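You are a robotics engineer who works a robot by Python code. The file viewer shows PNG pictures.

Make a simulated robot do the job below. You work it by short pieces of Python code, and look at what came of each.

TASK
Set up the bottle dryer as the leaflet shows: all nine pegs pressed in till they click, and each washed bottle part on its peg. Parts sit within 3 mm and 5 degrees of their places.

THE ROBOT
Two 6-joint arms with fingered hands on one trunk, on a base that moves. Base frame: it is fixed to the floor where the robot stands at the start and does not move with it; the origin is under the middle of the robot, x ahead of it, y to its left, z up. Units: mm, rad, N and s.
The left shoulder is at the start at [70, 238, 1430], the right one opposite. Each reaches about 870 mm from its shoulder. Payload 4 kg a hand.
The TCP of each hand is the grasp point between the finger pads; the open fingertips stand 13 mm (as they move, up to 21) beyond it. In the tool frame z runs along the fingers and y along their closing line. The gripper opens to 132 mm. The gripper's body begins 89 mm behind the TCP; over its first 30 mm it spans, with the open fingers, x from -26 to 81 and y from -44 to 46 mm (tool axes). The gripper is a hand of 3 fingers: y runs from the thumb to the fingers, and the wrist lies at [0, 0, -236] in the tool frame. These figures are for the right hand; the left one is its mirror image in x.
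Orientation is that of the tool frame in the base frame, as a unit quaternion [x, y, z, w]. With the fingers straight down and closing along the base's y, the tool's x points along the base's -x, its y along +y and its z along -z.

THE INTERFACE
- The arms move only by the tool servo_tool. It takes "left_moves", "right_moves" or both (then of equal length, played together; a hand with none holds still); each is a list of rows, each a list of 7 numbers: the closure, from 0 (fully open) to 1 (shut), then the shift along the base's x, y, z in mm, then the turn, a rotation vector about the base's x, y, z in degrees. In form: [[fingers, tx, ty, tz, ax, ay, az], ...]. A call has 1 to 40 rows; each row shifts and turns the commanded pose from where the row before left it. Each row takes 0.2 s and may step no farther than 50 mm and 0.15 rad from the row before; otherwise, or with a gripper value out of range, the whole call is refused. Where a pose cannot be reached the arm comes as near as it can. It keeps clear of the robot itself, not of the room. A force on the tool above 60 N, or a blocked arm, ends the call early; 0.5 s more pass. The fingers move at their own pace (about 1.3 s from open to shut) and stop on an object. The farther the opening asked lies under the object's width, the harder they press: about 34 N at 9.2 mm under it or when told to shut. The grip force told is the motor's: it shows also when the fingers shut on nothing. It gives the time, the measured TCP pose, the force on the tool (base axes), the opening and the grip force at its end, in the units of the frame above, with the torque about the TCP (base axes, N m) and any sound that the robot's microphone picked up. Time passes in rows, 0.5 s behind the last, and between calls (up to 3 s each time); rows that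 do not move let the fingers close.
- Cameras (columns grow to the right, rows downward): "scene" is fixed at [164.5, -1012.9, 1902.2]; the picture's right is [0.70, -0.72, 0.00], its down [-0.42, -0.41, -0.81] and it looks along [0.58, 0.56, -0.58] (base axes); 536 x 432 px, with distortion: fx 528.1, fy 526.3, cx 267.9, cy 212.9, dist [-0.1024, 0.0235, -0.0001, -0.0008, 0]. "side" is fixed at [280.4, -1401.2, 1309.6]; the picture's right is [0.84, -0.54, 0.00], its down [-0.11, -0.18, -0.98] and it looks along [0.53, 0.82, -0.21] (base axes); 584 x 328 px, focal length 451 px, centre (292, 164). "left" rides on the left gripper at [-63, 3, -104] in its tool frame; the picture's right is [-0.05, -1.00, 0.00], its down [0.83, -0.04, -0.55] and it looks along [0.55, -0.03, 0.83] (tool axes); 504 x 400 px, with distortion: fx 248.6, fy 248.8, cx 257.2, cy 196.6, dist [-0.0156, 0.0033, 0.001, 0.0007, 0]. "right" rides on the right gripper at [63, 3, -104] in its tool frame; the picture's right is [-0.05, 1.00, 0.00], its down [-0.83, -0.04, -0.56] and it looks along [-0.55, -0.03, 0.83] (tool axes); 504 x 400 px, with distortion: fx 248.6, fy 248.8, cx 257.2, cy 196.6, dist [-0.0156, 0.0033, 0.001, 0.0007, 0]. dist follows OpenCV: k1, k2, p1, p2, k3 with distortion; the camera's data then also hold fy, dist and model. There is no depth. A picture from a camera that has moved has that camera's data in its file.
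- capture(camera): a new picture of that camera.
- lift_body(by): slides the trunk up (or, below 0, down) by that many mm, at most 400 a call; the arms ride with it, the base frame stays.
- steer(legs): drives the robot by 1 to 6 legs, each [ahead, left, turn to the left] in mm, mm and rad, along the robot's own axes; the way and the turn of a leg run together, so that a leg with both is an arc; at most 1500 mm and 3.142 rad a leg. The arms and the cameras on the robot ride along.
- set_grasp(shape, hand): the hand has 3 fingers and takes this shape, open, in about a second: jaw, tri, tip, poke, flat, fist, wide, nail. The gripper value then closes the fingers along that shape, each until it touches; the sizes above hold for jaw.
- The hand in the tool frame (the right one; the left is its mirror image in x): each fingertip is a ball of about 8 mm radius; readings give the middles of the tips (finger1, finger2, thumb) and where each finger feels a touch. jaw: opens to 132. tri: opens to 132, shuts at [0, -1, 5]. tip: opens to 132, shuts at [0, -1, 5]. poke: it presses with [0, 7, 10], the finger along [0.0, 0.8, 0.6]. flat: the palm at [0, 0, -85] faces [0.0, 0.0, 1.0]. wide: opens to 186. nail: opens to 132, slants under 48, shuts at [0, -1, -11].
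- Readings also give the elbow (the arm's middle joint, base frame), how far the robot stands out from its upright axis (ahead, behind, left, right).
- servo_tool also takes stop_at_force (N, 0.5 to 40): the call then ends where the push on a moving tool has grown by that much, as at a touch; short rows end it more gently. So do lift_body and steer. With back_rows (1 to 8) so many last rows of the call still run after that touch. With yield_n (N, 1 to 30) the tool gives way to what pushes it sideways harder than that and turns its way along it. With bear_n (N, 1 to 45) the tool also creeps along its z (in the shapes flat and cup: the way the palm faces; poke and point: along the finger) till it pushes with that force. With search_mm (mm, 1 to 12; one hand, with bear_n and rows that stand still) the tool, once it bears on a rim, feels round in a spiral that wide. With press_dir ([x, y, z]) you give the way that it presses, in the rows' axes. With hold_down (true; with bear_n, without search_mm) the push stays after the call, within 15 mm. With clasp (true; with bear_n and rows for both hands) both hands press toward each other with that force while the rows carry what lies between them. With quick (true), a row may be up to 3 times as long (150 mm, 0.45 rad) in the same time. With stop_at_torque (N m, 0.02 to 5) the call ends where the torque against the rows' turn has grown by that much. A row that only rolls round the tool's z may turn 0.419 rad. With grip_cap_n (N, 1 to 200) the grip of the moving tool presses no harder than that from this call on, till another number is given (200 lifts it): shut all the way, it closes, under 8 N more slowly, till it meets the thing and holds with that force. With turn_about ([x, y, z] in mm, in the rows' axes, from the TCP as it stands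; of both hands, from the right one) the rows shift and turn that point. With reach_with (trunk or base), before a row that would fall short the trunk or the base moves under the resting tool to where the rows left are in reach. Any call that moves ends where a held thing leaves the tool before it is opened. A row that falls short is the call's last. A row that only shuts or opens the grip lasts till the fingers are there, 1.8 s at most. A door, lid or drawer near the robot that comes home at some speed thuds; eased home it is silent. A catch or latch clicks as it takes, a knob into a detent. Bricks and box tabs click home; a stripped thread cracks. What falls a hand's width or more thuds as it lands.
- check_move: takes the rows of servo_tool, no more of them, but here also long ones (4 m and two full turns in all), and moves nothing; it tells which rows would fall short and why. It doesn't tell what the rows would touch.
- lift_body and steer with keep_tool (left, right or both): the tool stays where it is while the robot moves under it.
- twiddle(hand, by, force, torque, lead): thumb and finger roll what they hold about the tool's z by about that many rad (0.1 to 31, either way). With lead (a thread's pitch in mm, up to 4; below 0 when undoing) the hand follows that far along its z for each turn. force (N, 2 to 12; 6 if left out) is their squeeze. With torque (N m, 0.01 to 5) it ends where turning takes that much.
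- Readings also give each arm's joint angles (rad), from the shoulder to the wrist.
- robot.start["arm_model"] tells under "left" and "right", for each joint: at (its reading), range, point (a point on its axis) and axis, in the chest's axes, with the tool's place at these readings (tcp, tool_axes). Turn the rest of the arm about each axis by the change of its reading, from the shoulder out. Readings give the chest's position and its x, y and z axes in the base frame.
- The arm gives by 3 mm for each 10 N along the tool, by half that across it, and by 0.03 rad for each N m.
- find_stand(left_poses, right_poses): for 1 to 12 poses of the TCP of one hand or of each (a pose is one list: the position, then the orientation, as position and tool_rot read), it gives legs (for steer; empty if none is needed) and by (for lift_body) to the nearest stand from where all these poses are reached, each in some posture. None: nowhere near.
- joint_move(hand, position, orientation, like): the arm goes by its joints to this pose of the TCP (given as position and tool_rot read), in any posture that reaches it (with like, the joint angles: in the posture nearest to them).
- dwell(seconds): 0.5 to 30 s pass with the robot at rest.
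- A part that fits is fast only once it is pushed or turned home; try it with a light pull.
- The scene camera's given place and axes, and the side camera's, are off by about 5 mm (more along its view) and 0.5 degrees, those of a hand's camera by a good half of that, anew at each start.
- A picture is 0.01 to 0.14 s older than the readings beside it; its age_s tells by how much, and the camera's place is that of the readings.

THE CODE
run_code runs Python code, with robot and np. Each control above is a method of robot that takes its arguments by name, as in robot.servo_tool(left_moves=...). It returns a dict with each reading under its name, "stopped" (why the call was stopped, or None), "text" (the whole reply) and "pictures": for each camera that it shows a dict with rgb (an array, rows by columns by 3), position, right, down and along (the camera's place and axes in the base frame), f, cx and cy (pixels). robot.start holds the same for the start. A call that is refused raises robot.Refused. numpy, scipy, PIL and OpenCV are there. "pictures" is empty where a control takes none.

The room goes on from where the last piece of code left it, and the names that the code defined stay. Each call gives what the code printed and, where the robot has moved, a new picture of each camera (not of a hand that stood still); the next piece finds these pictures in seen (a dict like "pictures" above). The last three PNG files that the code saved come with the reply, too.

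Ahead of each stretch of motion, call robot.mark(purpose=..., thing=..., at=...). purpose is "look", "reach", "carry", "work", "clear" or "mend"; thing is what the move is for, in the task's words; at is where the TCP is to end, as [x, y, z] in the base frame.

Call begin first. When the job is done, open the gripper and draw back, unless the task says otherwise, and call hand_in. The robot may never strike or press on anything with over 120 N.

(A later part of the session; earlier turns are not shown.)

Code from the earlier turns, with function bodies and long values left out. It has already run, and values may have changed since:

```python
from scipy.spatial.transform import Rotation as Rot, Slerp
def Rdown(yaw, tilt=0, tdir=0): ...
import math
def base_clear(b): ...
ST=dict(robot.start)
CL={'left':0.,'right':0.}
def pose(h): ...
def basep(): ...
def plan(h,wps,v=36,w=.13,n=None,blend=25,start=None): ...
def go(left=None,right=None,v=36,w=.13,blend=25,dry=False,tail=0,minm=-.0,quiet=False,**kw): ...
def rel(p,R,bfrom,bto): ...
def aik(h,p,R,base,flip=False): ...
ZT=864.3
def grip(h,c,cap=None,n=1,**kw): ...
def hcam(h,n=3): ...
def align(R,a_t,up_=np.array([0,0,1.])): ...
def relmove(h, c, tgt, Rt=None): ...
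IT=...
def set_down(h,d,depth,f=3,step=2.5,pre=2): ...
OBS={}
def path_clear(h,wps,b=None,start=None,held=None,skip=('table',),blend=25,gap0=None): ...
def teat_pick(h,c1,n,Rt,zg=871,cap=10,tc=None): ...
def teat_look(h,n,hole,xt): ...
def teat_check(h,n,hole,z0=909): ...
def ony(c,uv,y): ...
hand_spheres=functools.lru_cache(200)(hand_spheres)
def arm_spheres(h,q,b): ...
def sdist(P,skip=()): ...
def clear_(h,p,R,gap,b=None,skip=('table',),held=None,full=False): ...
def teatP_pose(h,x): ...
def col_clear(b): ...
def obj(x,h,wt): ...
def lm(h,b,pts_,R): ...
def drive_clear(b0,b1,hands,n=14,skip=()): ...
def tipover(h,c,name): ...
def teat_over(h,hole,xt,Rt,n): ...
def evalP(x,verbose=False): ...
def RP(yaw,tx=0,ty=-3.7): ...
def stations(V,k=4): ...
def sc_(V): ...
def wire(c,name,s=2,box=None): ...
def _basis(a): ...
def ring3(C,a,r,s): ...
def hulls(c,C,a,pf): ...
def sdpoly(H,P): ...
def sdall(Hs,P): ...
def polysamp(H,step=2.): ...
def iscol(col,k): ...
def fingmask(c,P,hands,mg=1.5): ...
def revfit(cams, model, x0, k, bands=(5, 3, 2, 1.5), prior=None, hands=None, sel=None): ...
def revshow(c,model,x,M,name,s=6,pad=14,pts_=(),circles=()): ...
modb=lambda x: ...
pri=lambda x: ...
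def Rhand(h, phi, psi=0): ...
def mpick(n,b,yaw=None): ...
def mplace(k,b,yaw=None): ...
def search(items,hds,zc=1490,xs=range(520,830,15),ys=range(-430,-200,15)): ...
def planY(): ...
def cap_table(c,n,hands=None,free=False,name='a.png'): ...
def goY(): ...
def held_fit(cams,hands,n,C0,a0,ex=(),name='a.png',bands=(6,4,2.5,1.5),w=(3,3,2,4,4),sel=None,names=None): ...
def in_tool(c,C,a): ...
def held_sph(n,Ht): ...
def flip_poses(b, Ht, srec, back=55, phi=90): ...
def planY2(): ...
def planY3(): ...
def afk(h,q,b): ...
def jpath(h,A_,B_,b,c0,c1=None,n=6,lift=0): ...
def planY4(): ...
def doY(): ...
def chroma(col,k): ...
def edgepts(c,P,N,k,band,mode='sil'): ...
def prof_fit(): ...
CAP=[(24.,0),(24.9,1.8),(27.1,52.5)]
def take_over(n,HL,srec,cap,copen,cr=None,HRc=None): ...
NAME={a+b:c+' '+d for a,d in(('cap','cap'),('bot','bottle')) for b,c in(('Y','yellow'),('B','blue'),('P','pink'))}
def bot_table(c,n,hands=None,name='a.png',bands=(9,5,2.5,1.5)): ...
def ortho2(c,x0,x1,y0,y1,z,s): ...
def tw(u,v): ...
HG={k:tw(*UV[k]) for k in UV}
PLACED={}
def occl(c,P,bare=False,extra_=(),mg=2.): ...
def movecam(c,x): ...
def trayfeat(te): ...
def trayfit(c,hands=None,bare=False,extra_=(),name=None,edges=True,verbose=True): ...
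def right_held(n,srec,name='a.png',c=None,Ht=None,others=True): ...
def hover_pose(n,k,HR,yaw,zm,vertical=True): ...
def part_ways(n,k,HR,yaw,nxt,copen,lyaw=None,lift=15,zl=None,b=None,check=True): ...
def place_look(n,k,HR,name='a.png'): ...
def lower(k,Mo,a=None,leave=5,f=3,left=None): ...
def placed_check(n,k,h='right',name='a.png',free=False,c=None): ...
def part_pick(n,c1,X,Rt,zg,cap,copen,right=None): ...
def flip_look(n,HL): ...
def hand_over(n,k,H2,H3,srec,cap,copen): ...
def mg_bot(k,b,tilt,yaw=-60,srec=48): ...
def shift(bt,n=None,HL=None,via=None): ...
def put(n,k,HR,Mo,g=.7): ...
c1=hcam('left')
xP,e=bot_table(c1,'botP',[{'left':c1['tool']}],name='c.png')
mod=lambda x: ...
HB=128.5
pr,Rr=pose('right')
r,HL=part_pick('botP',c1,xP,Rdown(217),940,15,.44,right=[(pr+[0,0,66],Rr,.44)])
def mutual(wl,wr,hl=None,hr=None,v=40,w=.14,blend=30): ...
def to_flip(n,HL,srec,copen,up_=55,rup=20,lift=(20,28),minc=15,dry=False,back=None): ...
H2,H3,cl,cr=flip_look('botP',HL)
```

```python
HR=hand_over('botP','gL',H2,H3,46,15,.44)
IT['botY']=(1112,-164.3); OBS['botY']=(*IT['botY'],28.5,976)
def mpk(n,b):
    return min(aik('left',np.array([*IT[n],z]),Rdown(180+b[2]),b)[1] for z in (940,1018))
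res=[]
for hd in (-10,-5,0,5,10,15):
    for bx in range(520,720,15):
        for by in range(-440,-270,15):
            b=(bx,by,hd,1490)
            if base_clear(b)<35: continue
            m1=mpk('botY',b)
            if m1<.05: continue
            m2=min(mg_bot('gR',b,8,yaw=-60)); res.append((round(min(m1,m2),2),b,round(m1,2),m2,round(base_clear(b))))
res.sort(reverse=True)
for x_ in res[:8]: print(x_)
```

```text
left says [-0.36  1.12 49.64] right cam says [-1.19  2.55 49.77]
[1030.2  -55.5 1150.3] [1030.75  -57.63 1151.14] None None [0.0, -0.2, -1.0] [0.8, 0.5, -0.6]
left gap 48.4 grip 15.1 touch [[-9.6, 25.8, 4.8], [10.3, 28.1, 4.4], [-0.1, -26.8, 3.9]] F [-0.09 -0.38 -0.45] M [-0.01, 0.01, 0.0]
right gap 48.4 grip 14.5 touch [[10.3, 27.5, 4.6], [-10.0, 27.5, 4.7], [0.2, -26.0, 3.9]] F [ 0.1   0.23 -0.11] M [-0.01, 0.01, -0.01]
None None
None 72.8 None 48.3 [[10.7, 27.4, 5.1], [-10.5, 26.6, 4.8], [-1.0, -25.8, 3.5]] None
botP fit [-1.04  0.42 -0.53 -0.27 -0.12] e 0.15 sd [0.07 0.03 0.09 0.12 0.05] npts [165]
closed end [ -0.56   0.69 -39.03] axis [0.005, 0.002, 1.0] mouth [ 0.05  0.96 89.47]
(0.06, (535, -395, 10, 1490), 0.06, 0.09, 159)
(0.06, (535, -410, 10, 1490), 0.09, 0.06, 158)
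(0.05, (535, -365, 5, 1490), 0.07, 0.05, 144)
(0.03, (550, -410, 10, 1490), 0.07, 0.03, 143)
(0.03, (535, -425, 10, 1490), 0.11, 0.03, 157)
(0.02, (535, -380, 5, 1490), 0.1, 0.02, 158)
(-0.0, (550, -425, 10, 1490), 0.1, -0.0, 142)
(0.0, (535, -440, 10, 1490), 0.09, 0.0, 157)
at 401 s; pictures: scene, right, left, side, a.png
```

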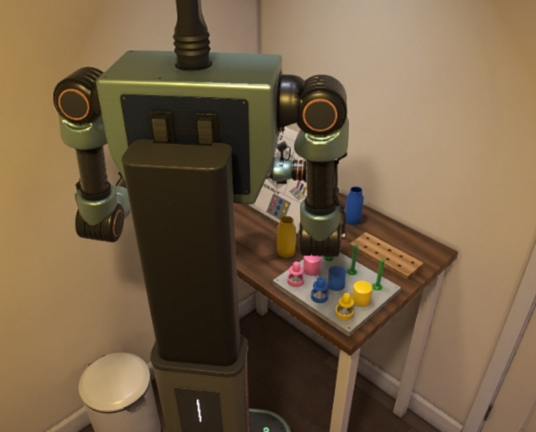

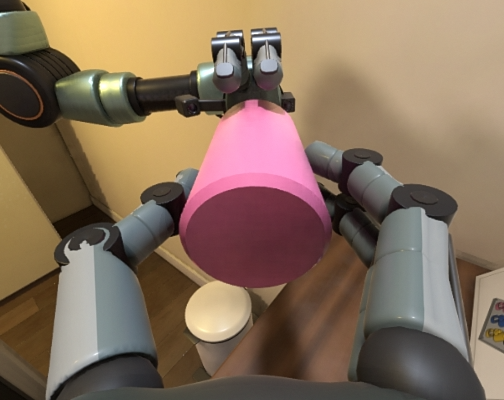

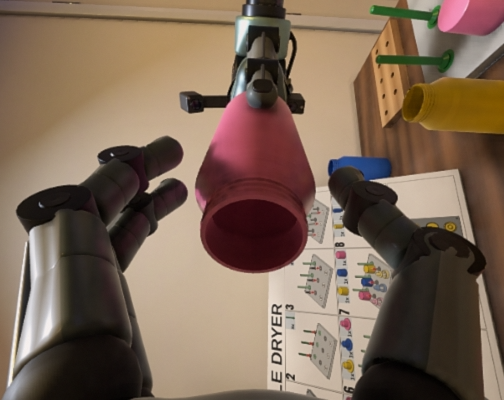

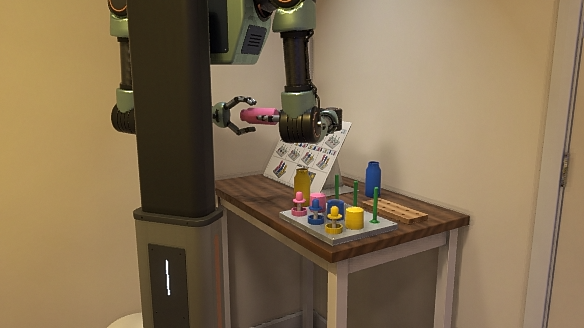

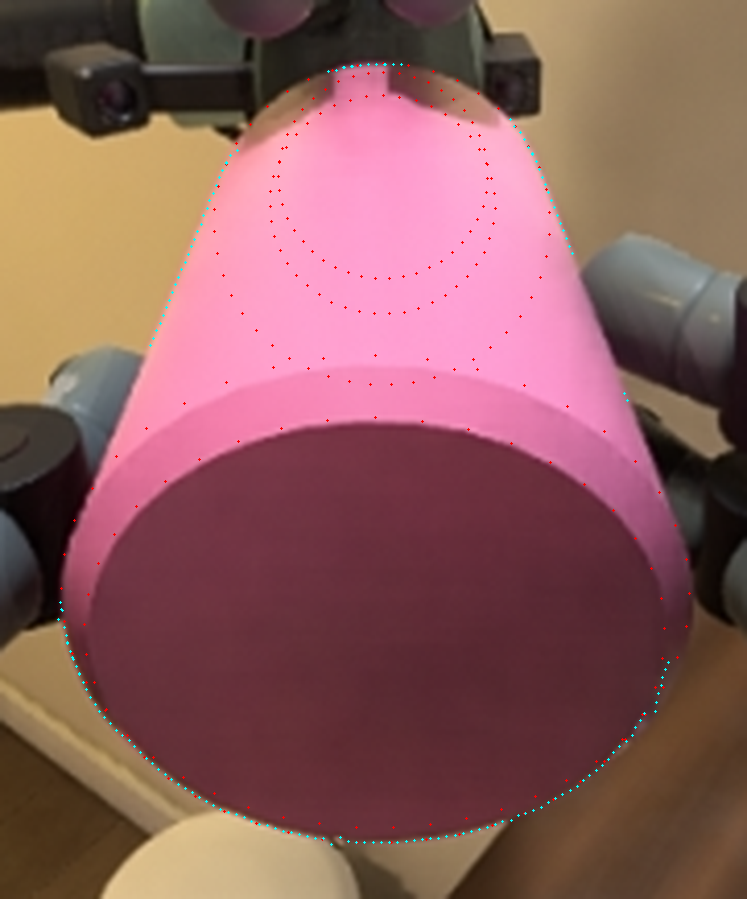

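```python
cH=hcam('right')
def prof_b():
    pb,Rb=cH['tool']; C0=pb+Rb@HR[0]; a0,u,v=_basis(Rb@HR[1])
    def mod(x):
        a=a0+u*math.radians(x[3])+v*math.radians(x[4]); a/=np.linalg.norm(a)
        return C0+u*x[0]+v*x[1]+a0*x[2],a,[(x[5],0),(28,x[6]),(28,99),(20,112),(20,128.5)],[(x[5],0,'up'),(28,x[6],'up')]
    x,e,M,sd=revfit([cH],mod,[0,0,0,0,0,25,3.5],'P',prior=lambda x:x[:5]*.1,hands=[{'right':cH['tool'],'left':pose('left')}],bands=(3,2,1.5)); print(x,e,sd); revshow(cH,mod,x,M,'a.png'); C,a,_,_=mod(x); print(in_tool(cH,C,a))
prof_b()
res=[]
for hd in (-10,-15,-20,-25,-30,-35):
    for bx in range(640,860,15):
        for by in range(-380,-220,15):
            b=(bx,by,hd,1490)
            if base_clear(b)<35: continue
            m1=mpk('botY',b)
            if m1<.05: continue
            m2=max((round(mpk('botB',(*b[:3],zc)),2),zc) for zc in (1490,1450,1410,1370)); res.append((round(min(m1,m2[0]),2),b,round(m1,2),m2,round(mpk('botB',b),2),round(base_clear(b))))
res.sort(reverse=True)
for x_ in res[:8]: print(x_)
print([x_ for x_ in res if x_[4]>.1][:5])
res=[]
for hd in (15,20,25,30,35,40):
    for bx in range(560,760,15):
        for by in range(-400,-240,15):
            b=(bx,by,hd,1490)
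            if base_clear(b)<35: continue
            m=[min(mg_bot(k,b,t,yaw=-75)) for k in('gR','gM') for t in(0,6)]; res.append((min(m[0],m[2]),b,m,round(base_clear(b))))
res.sort(reverse=True)
for x_ in res[:8]: print(x_)
```

```text
[ 0.39 -0.25  0.17 -0.25  0.2  24.99  2.99] 0.1186471469651202 [0.04 0.02 0.04 0.03 0.03 0.02 0.05]
(array([ -0.95,   0.95, -38.86]), array([ 0.01, -0.  ,  1.  ]))
(0.32, (700, -380, -25, 1490), 0.32, (0.36, 1490), 0.36, 49)
(0.32, (685, -305, -30, 1490), 0.32, (0.33, 1490), 0.33, 37)
(0.31, (700, -350, -25, 1490), 0.31, (0.35, 1490), 0.35, 62)
(0.31, (700, -365, -25, 1490), 0.31, (0.36, 1490), 0.36, 56)
(0.31, (685, -320, -30, 1490), 0.31, (0.35, 1490), 0.35, 51)
(0.31, (685, -335, -30, 1490), 0.31, (0.37, 1490), 0.37, 66)
(0.31, (685, -350, -30, 1490), 0.31, (0.37, 1490), 0.37, 77)
(0.3, (700, -335, -25, 1490), 0.3, (0.34, 1490), 0.34, 68)
[(0.32, (700, -380, -25, 1490), 0.32, (0.36, 1490), 0.36, 49), (0.32, (685, -305, -30, 1490), 0.32, (0.33, 1490), 0.33, 37), (0.31, (700, -350, -25, 1490), 0.31, (0.35, 1490), 0.35, 62), (0.31, (700, -365, -25, 1490), 0.31, (0.36, 1490), 0.36, 56), (0.31, (685, -320, -30, 1490), 0.31, (0.35, 1490), 0.35, 51)]
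(0.17, (560, -340, 40, 1490), [0.17, -1.04, 0.18, 0.29], 58)
(0.14, (575, -355, 40, 1490), [0.22, -1.02, 0.14, 0.26], 74)
(0.14, (560, -355, 40, 1490), [0.27, -0.08, 0.14, 0.27], 73)
(0.13, (590, -355, 40, 1490), [0.16, -1.05, 0.13, 0.25], 72)
(0.11, (575, -370, 40, 1490), [0.32, 0.03, 0.11, 0.24], 89)
(0.11, (560, -370, 40, 1490), [0.36, 0.12, 0.11, 0.25], 88)
(0.1, (590, -370, 40, 1490), [0.28, -0.12, 0.1, 0.23], 87)
(0.1, (575, -325, 35, 1490), [0.38, 0.17, 0.1, 0.23], 46)
at 401 s; pictures: a.png
```

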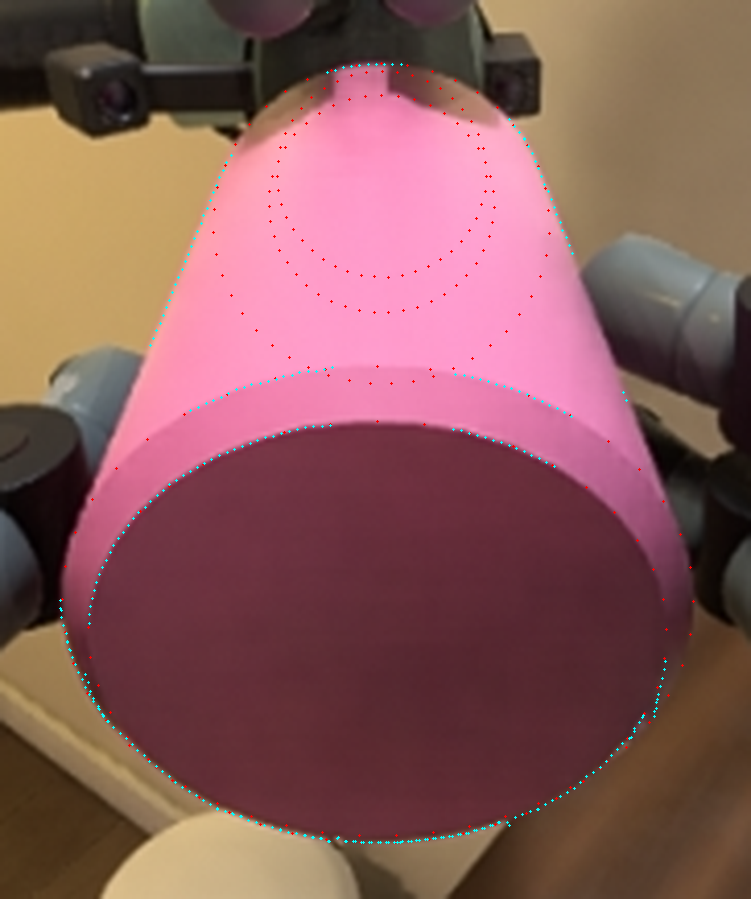

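```python
BOT=[(25.,0),(28.,3),(28.,99),(20.,112),(20.,128.5)]
HR=(np.array([-.95,.95,-38.86]),np.array([.008,-.002,1.]))
bY=(692,-335,-27)
def bot_pose(k,HR,yaw,zm,tilt=0,tdir=0,dxy=(0,0)):
    R=align(Rdown(yaw),HR[1],np.array([0,0,-1.])); ax=np.array([np.sin(np.radians(tdir)),-np.cos(np.radians(tdir)),0]); R=Rot.from_rotvec(ax*np.radians(tilt)).as_matrix()@R
    return np.array([*(HG[k]+dxy),zm])-R@(HR[0]+HR[1]*HB),R
def bot_way(k,HR,yaw,tilt,tdir,b,back=33,lift=30,z1=1008,t1=6):
    pr,Rr=pose('right'); s1=(pr-Rr[:,2]*back,Rr)
    return ([(*s1,1)] if back else [])+jpath('right',s1,bot_pose(k,HR,yaw,z1,tilt+t1,tdir),b,1,lift=lift)+[(*bot_pose(k,HR,yaw,983,tilt,tdir),1)]
def plan_gL():
    b=basep(); pl,Rl=pose('left')
    pg,Rg=rel(np.array([*IT['botY'],1022]),Rdown(180+bY[2]+10),(*bY,b[3]),b); s2=(pl-Rl[:,2]*33,Rl)
    wl=[(*s2,.44)]+jpath('left',s2,(pg,Rg),b,.44,lift=0); print(pg,'L',path_clear('left',wl,skip=(),blend=20))
    for yaw in (-45,-70):
      for lift in (20,40):
        wr=bot_way('gL',HR,yaw,8,b[2],b,lift=lift)
        print(yaw,lift,path_clear('right',wr,held=held_sph('botP',HR),gap0=49,skip=(),blend=20),path_clear('right',wr[:-1],held=held_sph('botP',HR),gap0=49,skip=('gL',),blend=20),mutual(wl,wr,None,held_sph('botP',HR),blend=20)[:7])
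        print('   placed',clear_('right',*bot_pose('gL',HR,yaw,ZT),74,b,skip=('gL','table'),full=True))
    return wl
wl=plan_gL()
```

```text
[ 727.66  170.86 1022.  ] L clear 108.8 (wallL at [ 873.   49. 1045.]), margin 0.24
-45 20 clear 13.0 (gL at [1156. -299. 1072.]), margin 0.08 clear 19.4 (botY at [1093. -232. 1077.]), margin 0.07 [8, 12, 22, 39, 56, 81, 112]
   placed [(31.1, 'capPp'), (44.9, 'capBp'), (48.5, 'gM'), (54.8, 'kL')]
-45 40 clear 13.0 (gL at [1156. -299. 1072.]), margin 0.07 clear 34.6 (botY at [1095. -235. 1093.]), margin 0.07 [8, 12, 24, 36, 51, 77, 109]
   placed [(31.1, 'capPp'), (44.9, 'capBp'), (48.5, 'gM'), (54.8, 'kL')]
-70 20 clear 13.1 (gL at [1156. -299. 1072.]), margin 0.08 clear 19.0 (botY at [1093. -231. 1077.]), margin 0.07 [8, 12, 22, 40, 56, 81, 112]
   placed [(21.9, 'capPp'), (42.5, 'kL'), (52.7, 'capBp'), (70.2, 'gM')]
-70 40 clear 13.1 (gL at [1156. -299. 1072.]), margin 0.07 clear 34.4 (botY at [1096. -236. 1093.]), margin 0.07 [8, 12, 24, 36, 52, 77, 109]
   placed [(21.9, 'capPp'), (42.5, 'kL'), (52.7, 'capBp'), (70.2, 'gM')]
at 401 s; pictures: none, as the robot has not moved
```

```python
b=basep(); wr=bot_way('gL',HR,-45,8,b[2],b,lift=35)
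args=go(left=wl,right=wr,v=36,w=.12,blend=20,dry=True)
assert 'every row is in reach' in robot.check_move(**args)['text']
r=go(left=wl,right=wr,v=36,w=.12,blend=20,quiet=True); print(r['stopped'],r.get('right_touch'),r.get('heard'),pose('left')[0],pose('right')[0])
def place_look(n,k,HR,name='a.png'):
    c=hcam('right'); pb,Rb=c['tool']; pf=CAP if n[0]=='c' else BOT; H=pf[-1][1]
    C,a=held_fit([c],[{'right':c['tool']}],n,pb+Rb@HR[0],Rb@HR[1],name=name,bands=(3,2,1.5),w=(2,2,1,2,2),ex=[] if n[0]=='c' else [(25,0,'any')]); Ht=in_tool(c,C,a)
    cc=trayfit(c,{'right':c['tool']},extra_=[(C,a,pf)],name='b.png'); pb,Rb=cc['tool']; C=pb+Rb@Ht[0]; a=Rb@Ht[1]; Mo=C+a*H
    print('in tool',Ht[0],np.round(Ht[1],3).tolist(),'| mouth off peg',Mo[:2]-HG[k],'height',round(Mo[2]-ZT,1),'tilt',np.degrees(a[:2]).round(1))
    return Ht,Mo,a,cc
HR,Mo,a,cc=place_look('botP','gL',HR)
```

```text
left rows 18 min margin 0.235 at 0 q end [-0.43  0.73  0.    2.21  0.65 -1.64 -0.99] elbow [ 426.   75. 1260.]
right rows 18 min margin 0.075 at 16 q end [-0.25  0.41  0.    2.32  0.39 -1.87  0.16] elbow [ 947. -554. 1197.]
every row is in reach
left fingertips at the last pose, as now bent (base frame): [[752.0, 133.0, 1017.0], [769.0, 151.0, 1016.0], [695.0, 201.0, 1017.0]]
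right fingertips at the last pose, as now bent (base frame): [[1173.0, -267.0, 1072.0], [1189.0, -285.0, 1072.0], [1135.0, -322.0, 1064.0]]
None [[10.2, 26.5, 5.6], [-9.7, 27.3, 5.5], [0.2, -27.2, 5.1]] None [ 726.6  171.7 1022.4] [1157.  -299.5 1071.2]
botP fit [-0.07  0.1   0.16 -0.13  0.08] e 0.15 sd [0.04 0.04 0.04 0.04 0.03] npts [137, 72]
tray lock [ 0.27 -0.11  0.13  0.07  0.39 -0.06] med 0.06 px {'e0': (22, 0.0), 'e1': (6, 0.0), 'e2': (12, 0.0), 'e3': (26, -0.0), 'gL': (25, -0.1), 'gM': (22, 0.0)}
in tool [ -0.99   0.9  -38.7 ] [0.011, -0.001, 1.0] | mouth off peg [0.83 0.14] height 118.6 tilt [6.4 5.2]
at 405 s; pictures: scene, right, left, side, a.png, b.png
```

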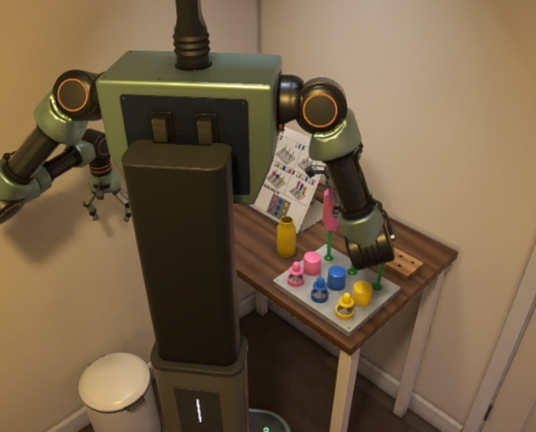

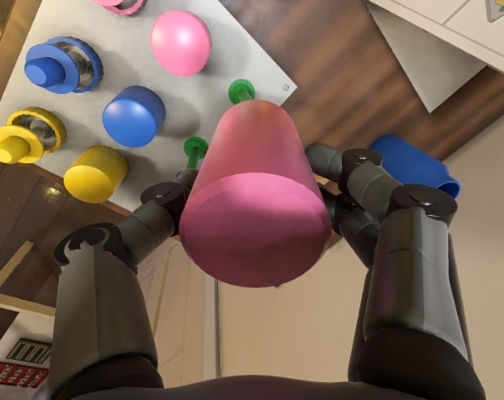

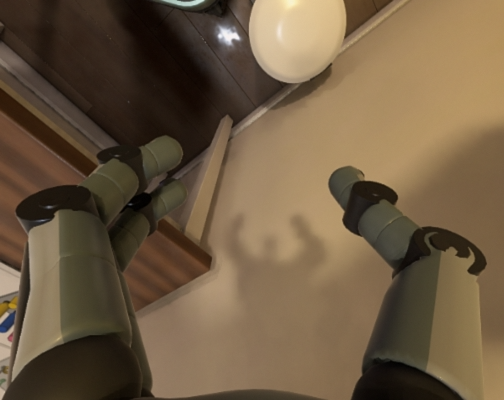

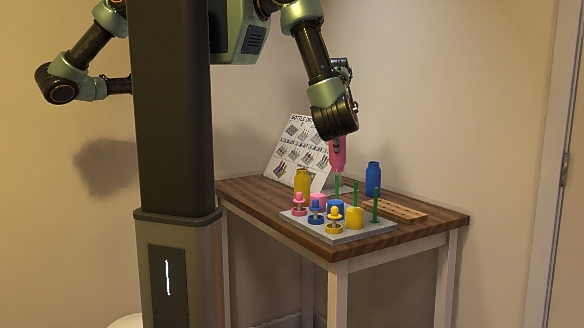

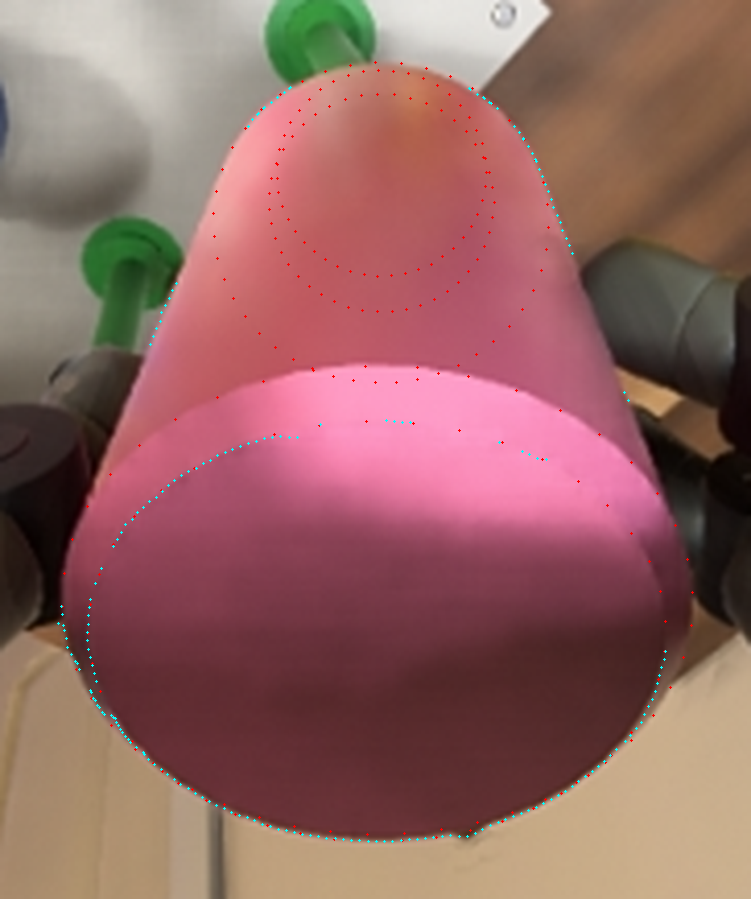

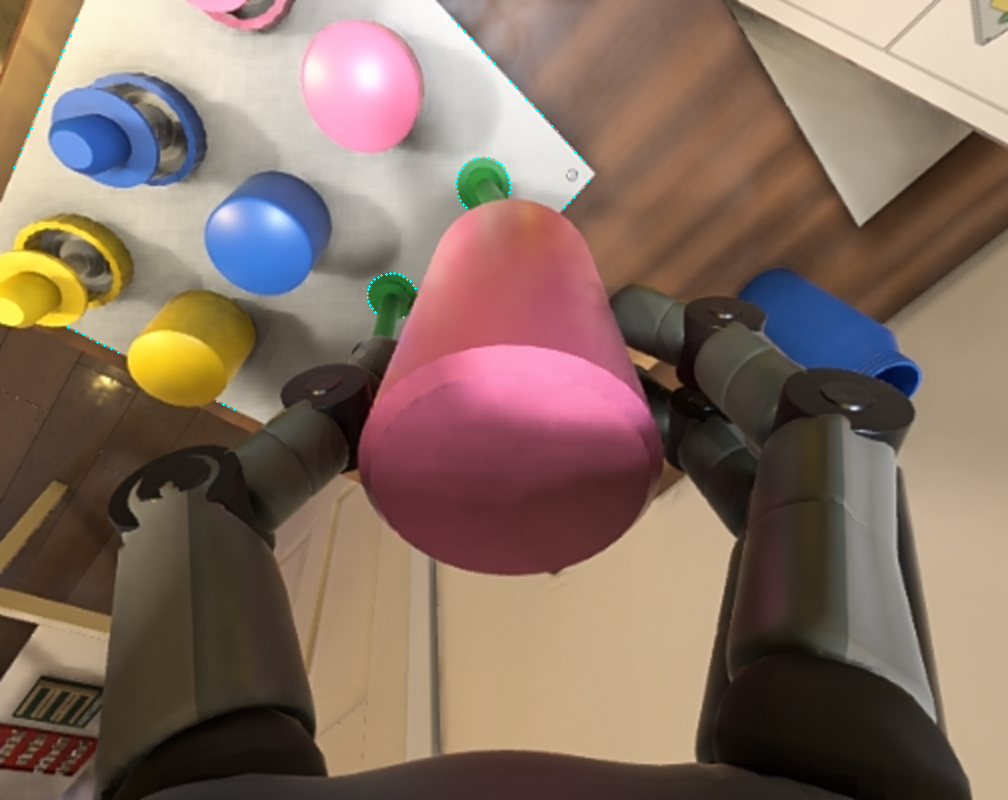

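```python
def bot_lower(k,HR,cc,yaw,tilt,tdir,leave=7):
    w=[]
    for zm,t in ((955,tilt*.6),(922,0),(ZT+leave,0)):
        p,R=bot_pose(k,HR,yaw,zm,t,tdir); w.append((*relmove('right',cc,p,R),1))
    r=go(right=w,v=13,w=.05,blend=8,quiet=True); print(pose('right')[0],r['stopped'],r['right_ft_force'],r.get('right_touch'),r.get('heard')); return r
robot.mark(purpose='carry',thing='pink bottle',at=[*HG['gL'],954])
r=bot_lower('gL',HR,cc,-45,8,b[2])
HR,Mo,a,cc=place_look('botP','gL',HR)
```

```text
[1166.4 -291.3  963.2] None [0.5, 0.2, 0.0] [[9.9, 28.1, 6.1], [-9.7, 26.9, 5.1], [0.3, -25.7, 3.5]] None
botP fit [-0.15 -0.01 -0.03 -0.12  0.04] e 0.16 sd [0.13 0.13 0.07 0.09 0.1 ] npts [95, 87]
tray lock [ 0.12 -0.05  0.05  0.38  0.56 -1.63] med 0.05 px {'e1': (12, -0.0), 'e3': (24, 0.0)}
in tool [ -1.02   0.94 -38.73] [0.012, -0.0, 1.0] | mouth off peg [0.56 0.5 ] height 6.8 tilt [-0.3  0.1]
at 408 s; pictures: scene, right, side, a.png, b.png
```

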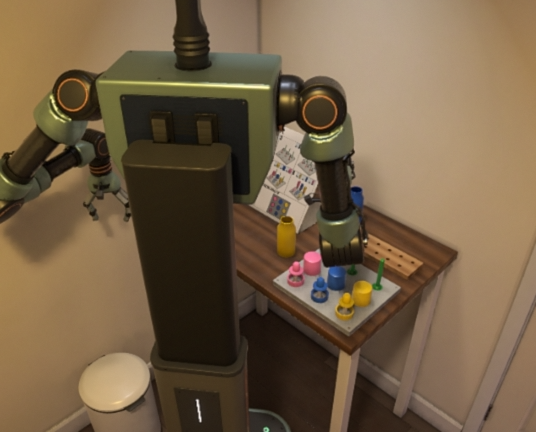

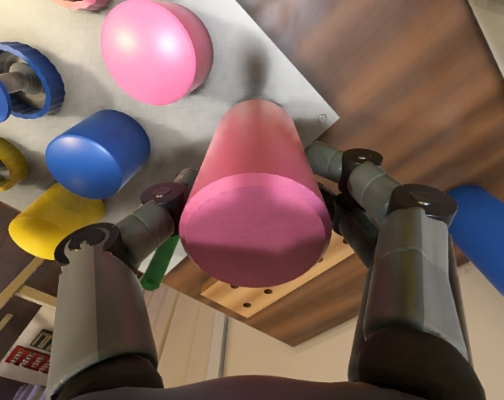

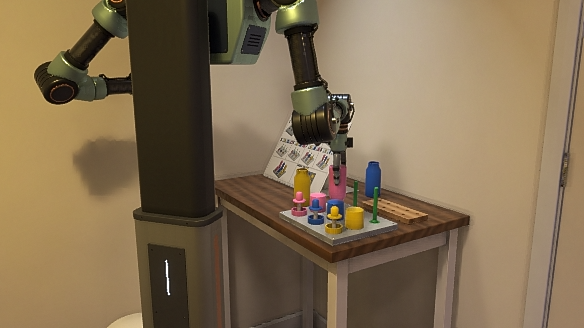

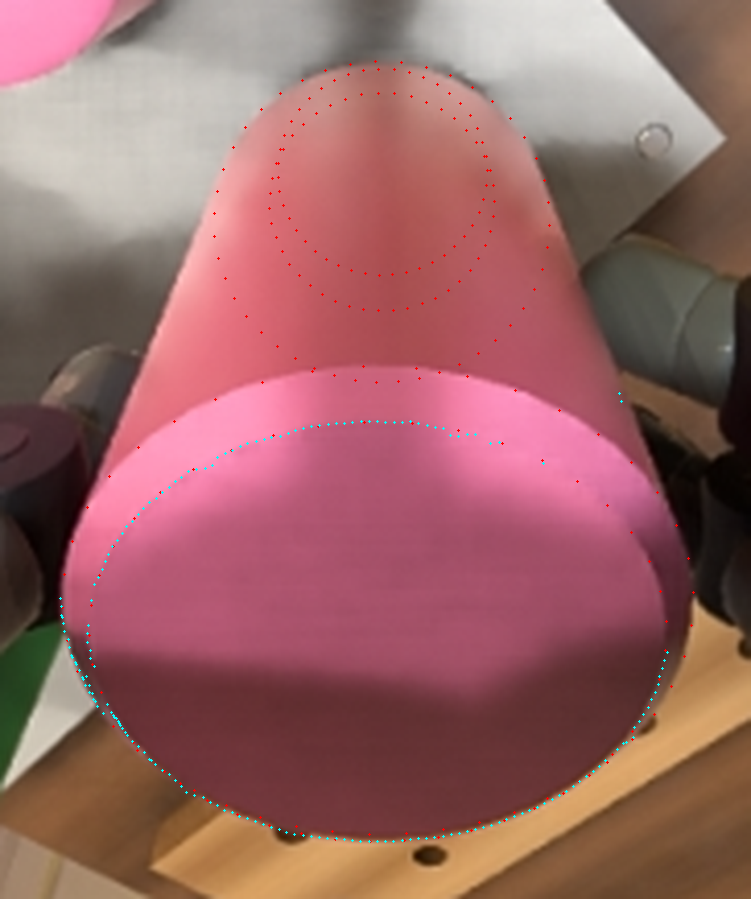

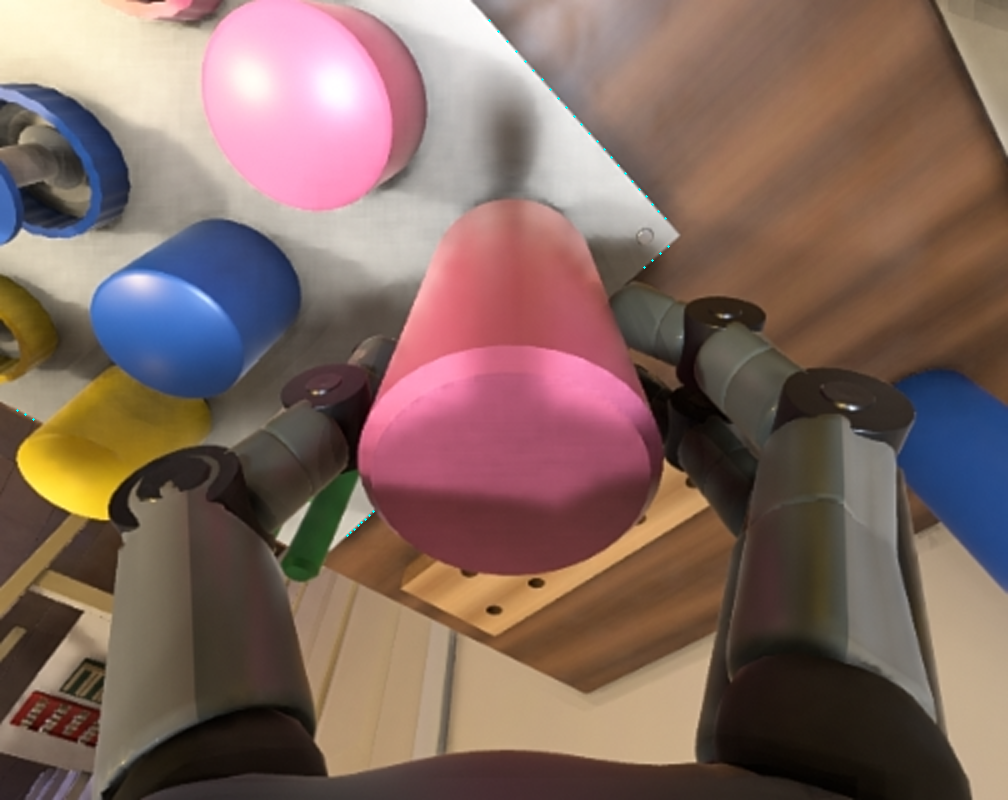

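```python
_edge0=edgepts
def edgepts(c,P,N,k,band,mode='sil'):
    E,ok=_edge0(c,P,N,k,band,mode)
    if mode=='sil' and band<=2:
        E2,ok2=_edge0(c,P,N,k,band,'any'); E=np.where(ok[:,None],E,E2); ok=ok|ok2
    return E,ok
HR,Mo,a,cc=place_look('botP','gL',HR)
if np.linalg.norm(Mo[:2]-HG['gL'])<2.5:
    r=set_down('right',(HG['gL']-Mo[:2])*.7,14,f=2,step=1.5,pre=1.5)
    HR,Mo,a,cc=place_look('botP','gL',HR)
```

```text
botP fit [ 0.26 -0.11  0.1   0.16 -0.06] e 0.17 sd [0.03 0.03 0.03 0.03 0.03] npts [207, 86]
tray lock [ 0.11 -0.05  0.05  0.38  0.58 -1.63] med 0.05 px {'e1': (12, -0.0), 'e3': (24, 0.0)}
in tool [ -1.1    0.92 -38.63] [0.01, -0.002, 1.0] | mouth off peg [0.74 0.06] height 6.7 tilt [-0.2 -0.1]
down 11.5 [1166.1 -290.   951.7] F [-0.4, 0.4, 0.0] [[10.0, 27.9, 5.4], [-9.3, 27.5, 4.6], [0.6, -27.3, 4.4]] stopped in row 9 (right hand): None
botP fit [ 0.09  0.02 -0.03  0.12 -0.03] e 0.19 sd [0.03 0.03 0.03 0.03 0.03] npts [210, 90]
tray lock [ 0.05 -0.06  0.07  0.52  0.04 -0.72] med 0.04 px {'e1': (13, -0.0), 'e3': (24, -0.0)}
in tool [ -1.02   0.91 -38.66] [0.008, -0.003, 1.0] | mouth off peg [0.53 0.71] height -3.4 tilt [-0.1 -0.2]
at 410 s; pictures: scene, right, side, a.png, b.png
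```

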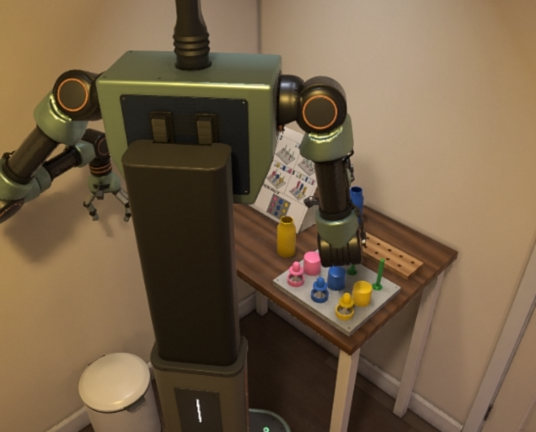

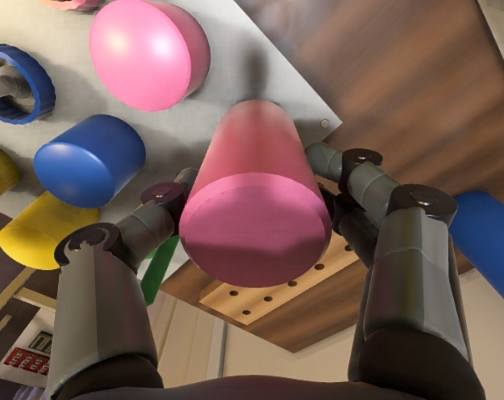

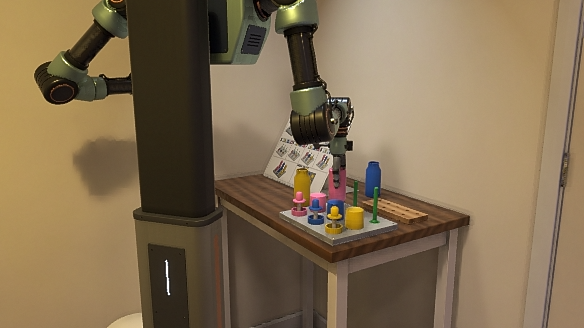

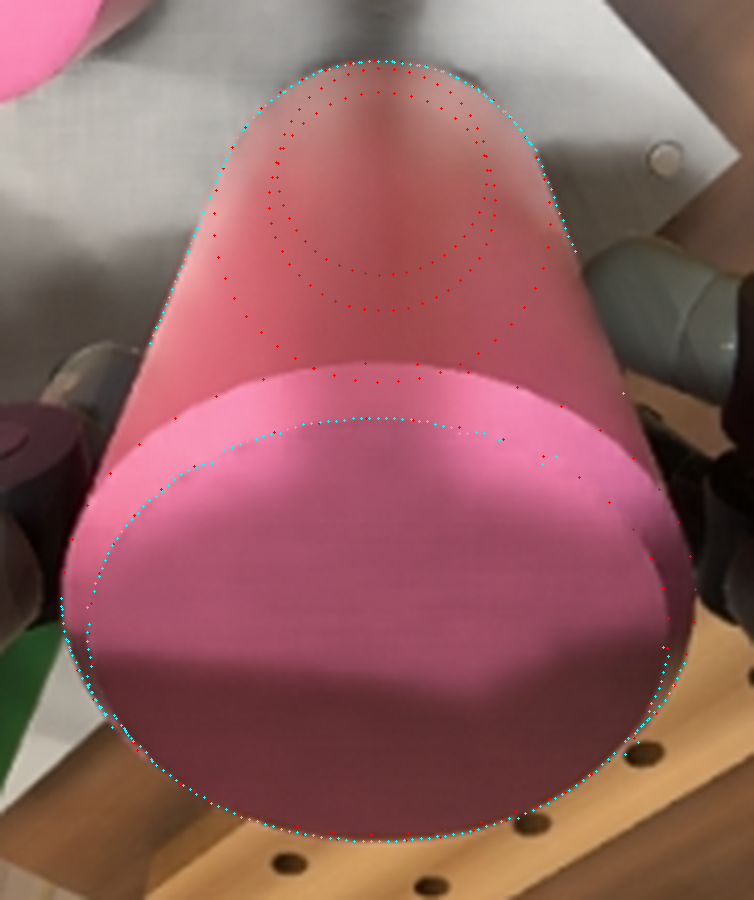

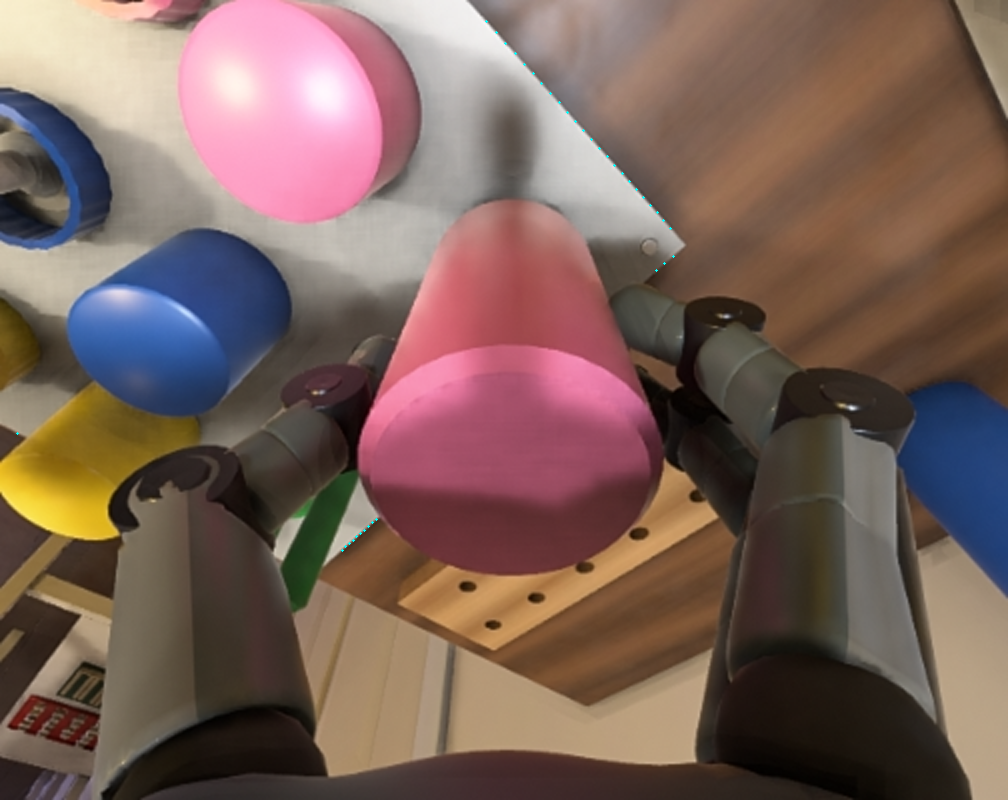

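```python
BOT=[(25.,0),(28.,3),(28.,97),(20.,110),(20.,125.3)]; HB=125.3
def placed_check(n,k,h='right',name='a.png',c=None,free=False):
    c=c or hcam(h); PLACED[k]=n; pf=CAP if n[0]=='c' else BOT; H=pf[-1][1]
    cc=trayfit(c,{h:c['tool']},name='b.png')
    mod=lambda x:((x[0],x[1],ZT+H+x[2]),(0,0,-1),pf if len(x)==3 else [(25,0),(28,3),(28,x[3]),(20,x[3]+13),(20,H)],[] if n[0]=='c' else [(25,0,'any')])
    x,e,M,sd=revfit([cc],mod,[*HG[k],0]+([97] if free else []),n[-1],prior=lambda x:[x[2]/1.],hands=[{h:cc['tool']}],bands=(4,2.5,1.5)); revshow(cc,mod,x,M,name,7)
    print(n,'on',k,'off',(x[:2]-HG[k]).round(2),'dz',x[2:].round(2),'e',round(e,2),sd); OBS[n+'p']=(*HG[k],pf[2][0]+.3,ZT+H+3); return x,cc
robot.mark(purpose='clear',thing='pink bottle',at=[*HG['gL'],1030])
r=grip('right',.44); print(r['right_finger_gap'],r.get('right_touch'),r.get('heard'))
x,cc=placed_check('botP','gL',free=True)
```

```text
73.1 None None
tray lock [ 0.03 -0.04  0.09  0.63  0.12 -0.89] med 0.06 px {'e1': (18, 0.0), 'e3': (24, 0.0), 'gR': (8, -0.2)}
botP on gL off [0.94 1.32] dz [-0.31 95.03] e 0.25 [0.02 0.03 0.03 0.32]
at 411 s; pictures: scene, right, side, b.png, a.png
```

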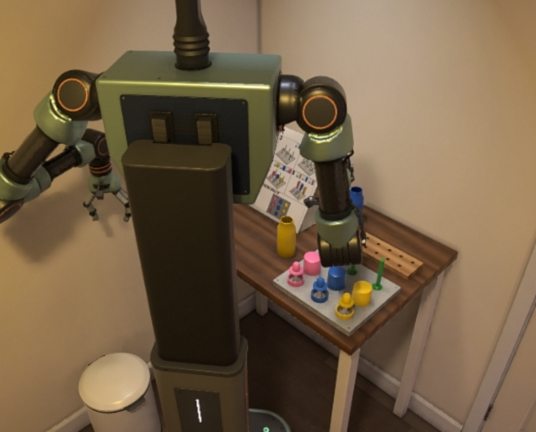

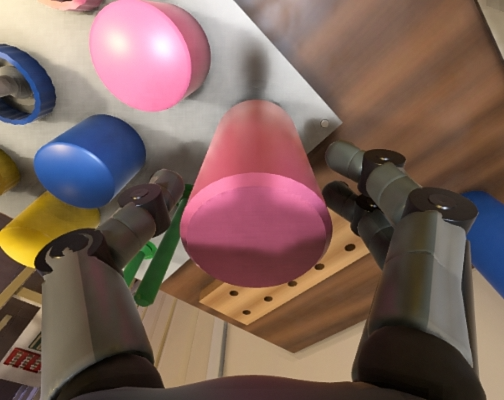

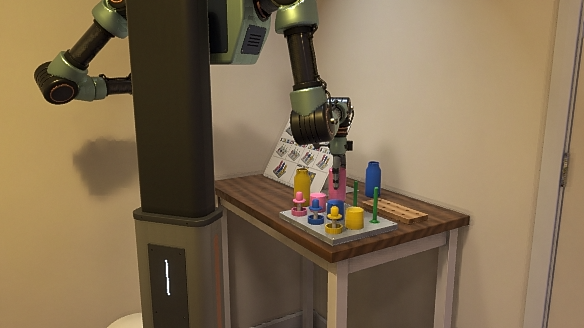

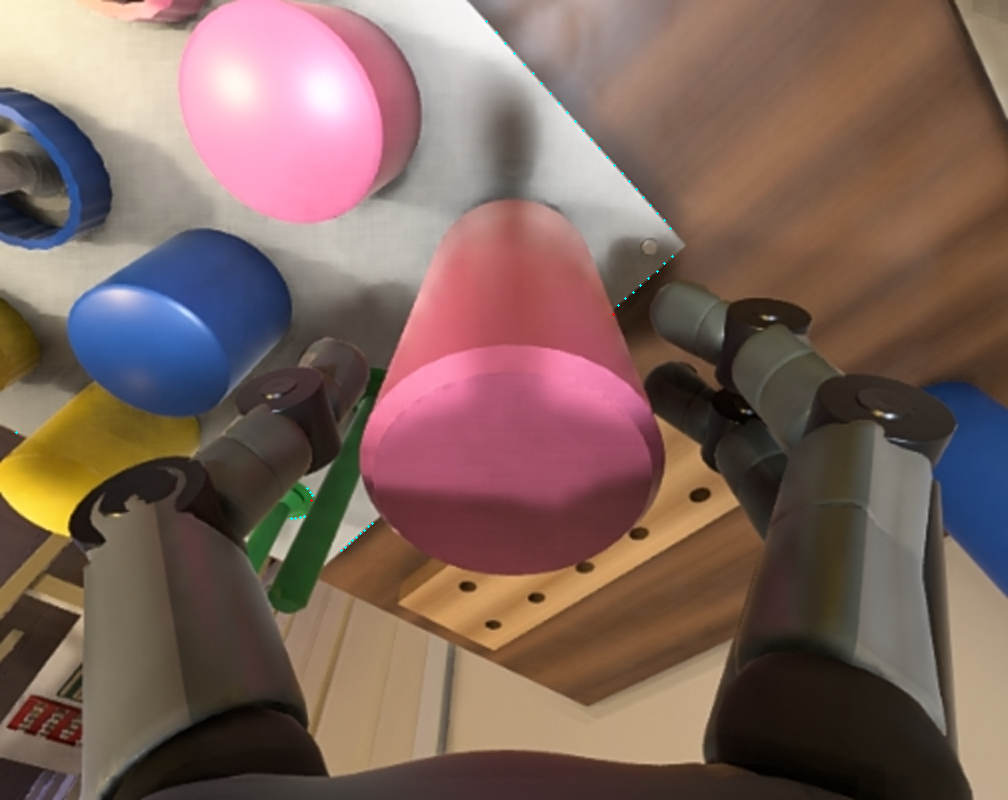

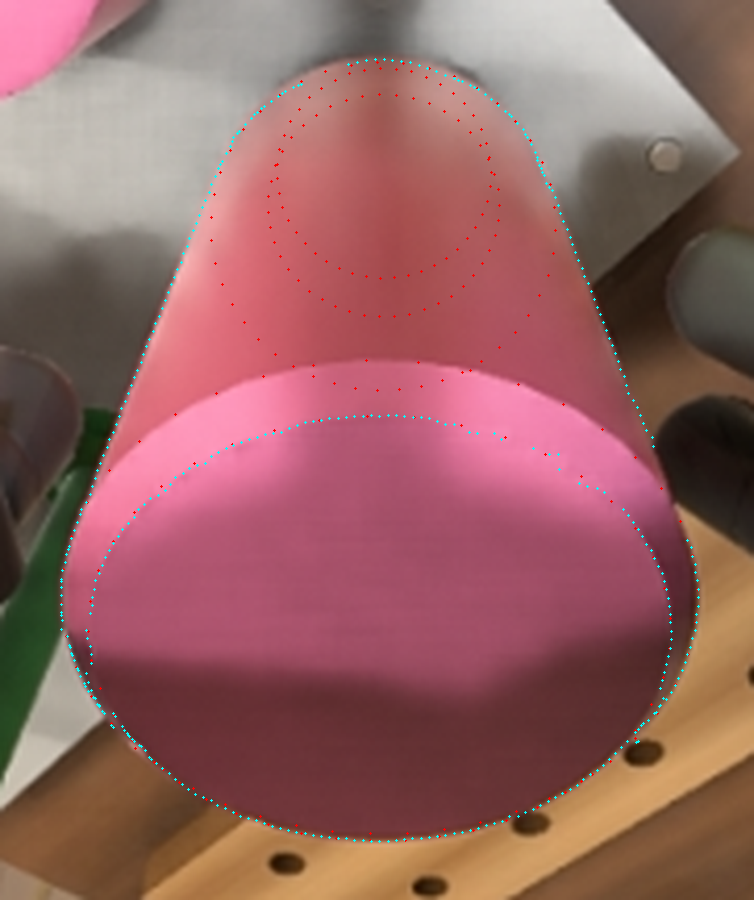

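```python
BOT=[(25.,0),(28.,3),(28.,96),(20.,109),(20.,125.2)]; HB=125.2
def right_ready_way(n_skip,tilt=8,back=90,rise=62):
    b=basep(); pr,Rr=pose('right'); Rd=flip_poses(b,(np.array([0,.55,89.5]),np.array([0,0,-1.])),46,back=back)[2]
    Q=Rdown(0,tilt,b[2])@Rdown(0).T; s2=(pr+[0,0,rise+28],Q@Rr)
    return [(pr+[0,0,rise],Rr,.44),(*s2,.44)]+jpath('right',s2,Rd,b,.44,lift=15),Rd
wr,Rd=right_ready_way('botPp')
print(path_clear('right',wr,skip=('botPp',),blend=15),path_clear('right',wr[1:],start=wr[0][:2],skip=(),blend=15))
b=basep(); bt=(*bY,b[3])
for via in (None,(705,-322,25),(710,-330,15),(712,-315,30)):
    seq=[b]+([(*via,b[3])] if via else [])+[bt]
    print(via,[drive_clear(b0_,b1_,{'left':(*rel(*pose('left'),b,b0_),74,None),'right':(*rel(*Rd,b,b0_),74,None)},n=20) for b0_,b1_ in zip(seq,seq[1:])])
```

```text
clear 29.2 (capPp at [1166. -290.  952.]), margin 0.12 clear 14.7 (botPp at [1166. -290. 1014.]), margin 0.12
None [[(np.float64(33.722556796208096), 'base'), (226.44322661668377, 'col'), (33.1, 'left:botY'), (107.1, 'right:botPp')]]
(705, -322, 25) [[(np.float64(40.8948769342353), 'base'), (226.44322661668377, 'col'), (130.1, 'left:wallL'), (107.1, 'right:botPp')], [(np.float64(26.836928417397075), 'base'), (255.61426237497813, 'col'), (33.1, 'left:botY'), (118.6, 'right:botPp')]]
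(710, -330, 15) [[(np.float64(29.257906675329878), 'base'), (226.44322661668377, 'col'), (130.1, 'left:wallL'), (107.1, 'right:botPp')], [(np.float64(20.792719944444997), 'base'), (263.62164422574244, 'col'), (33.1, 'left:botY'), (135.0, 'right:gR')]]
(712, -315, 30) [[(np.float64(40.8948769342353), 'base'), (226.44322661668377, 'col'), (130.1, 'left:wallL'), (107.1, 'right:botPp')], [(np.float64(24.604886217716228), 'base'), (236.12177826491074, 'col'), (33.1, 'left:botY'), (114.5, 'right:botPp')]]
at 411 s; pictures: none, as the robot has not moved
```

```python
robot.mark(purpose='clear',thing='pink bottle',at=Rd[0].tolist())
r=go(right=wr,v=30,w=.14,blend=15,quiet=True); print(r['stopped'],r.get('right_touch'),r.get('heard'))
if not r['stopped']:
    robot.mark(purpose='reach',thing='yellow bottle',at=[*IT['botY'],1022])
    r=shift(bY); print(pose('left')[0])
c1=hcam('left'); xY,e=bot_table(c1,'botY',[{'left':c1['tool']}],name='c.png',bands=(12,6,3,1.5))
```

```text
None None None
[(np.float64(33.44025680129175), 'base'), (226.44322661668377, 'col'), (33.1, 'left:botY'), (105.8, 'right:botPp')]
None [ 697.3 -335.   -26.7 1489.9] None None
[1112.9 -156.7 1022.4]
botY [1110.74 -162.81    4.35] 0.22 [0.05 0.03 0.16]
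at 419 s; pictures: scene, right, left, side, c.png
```

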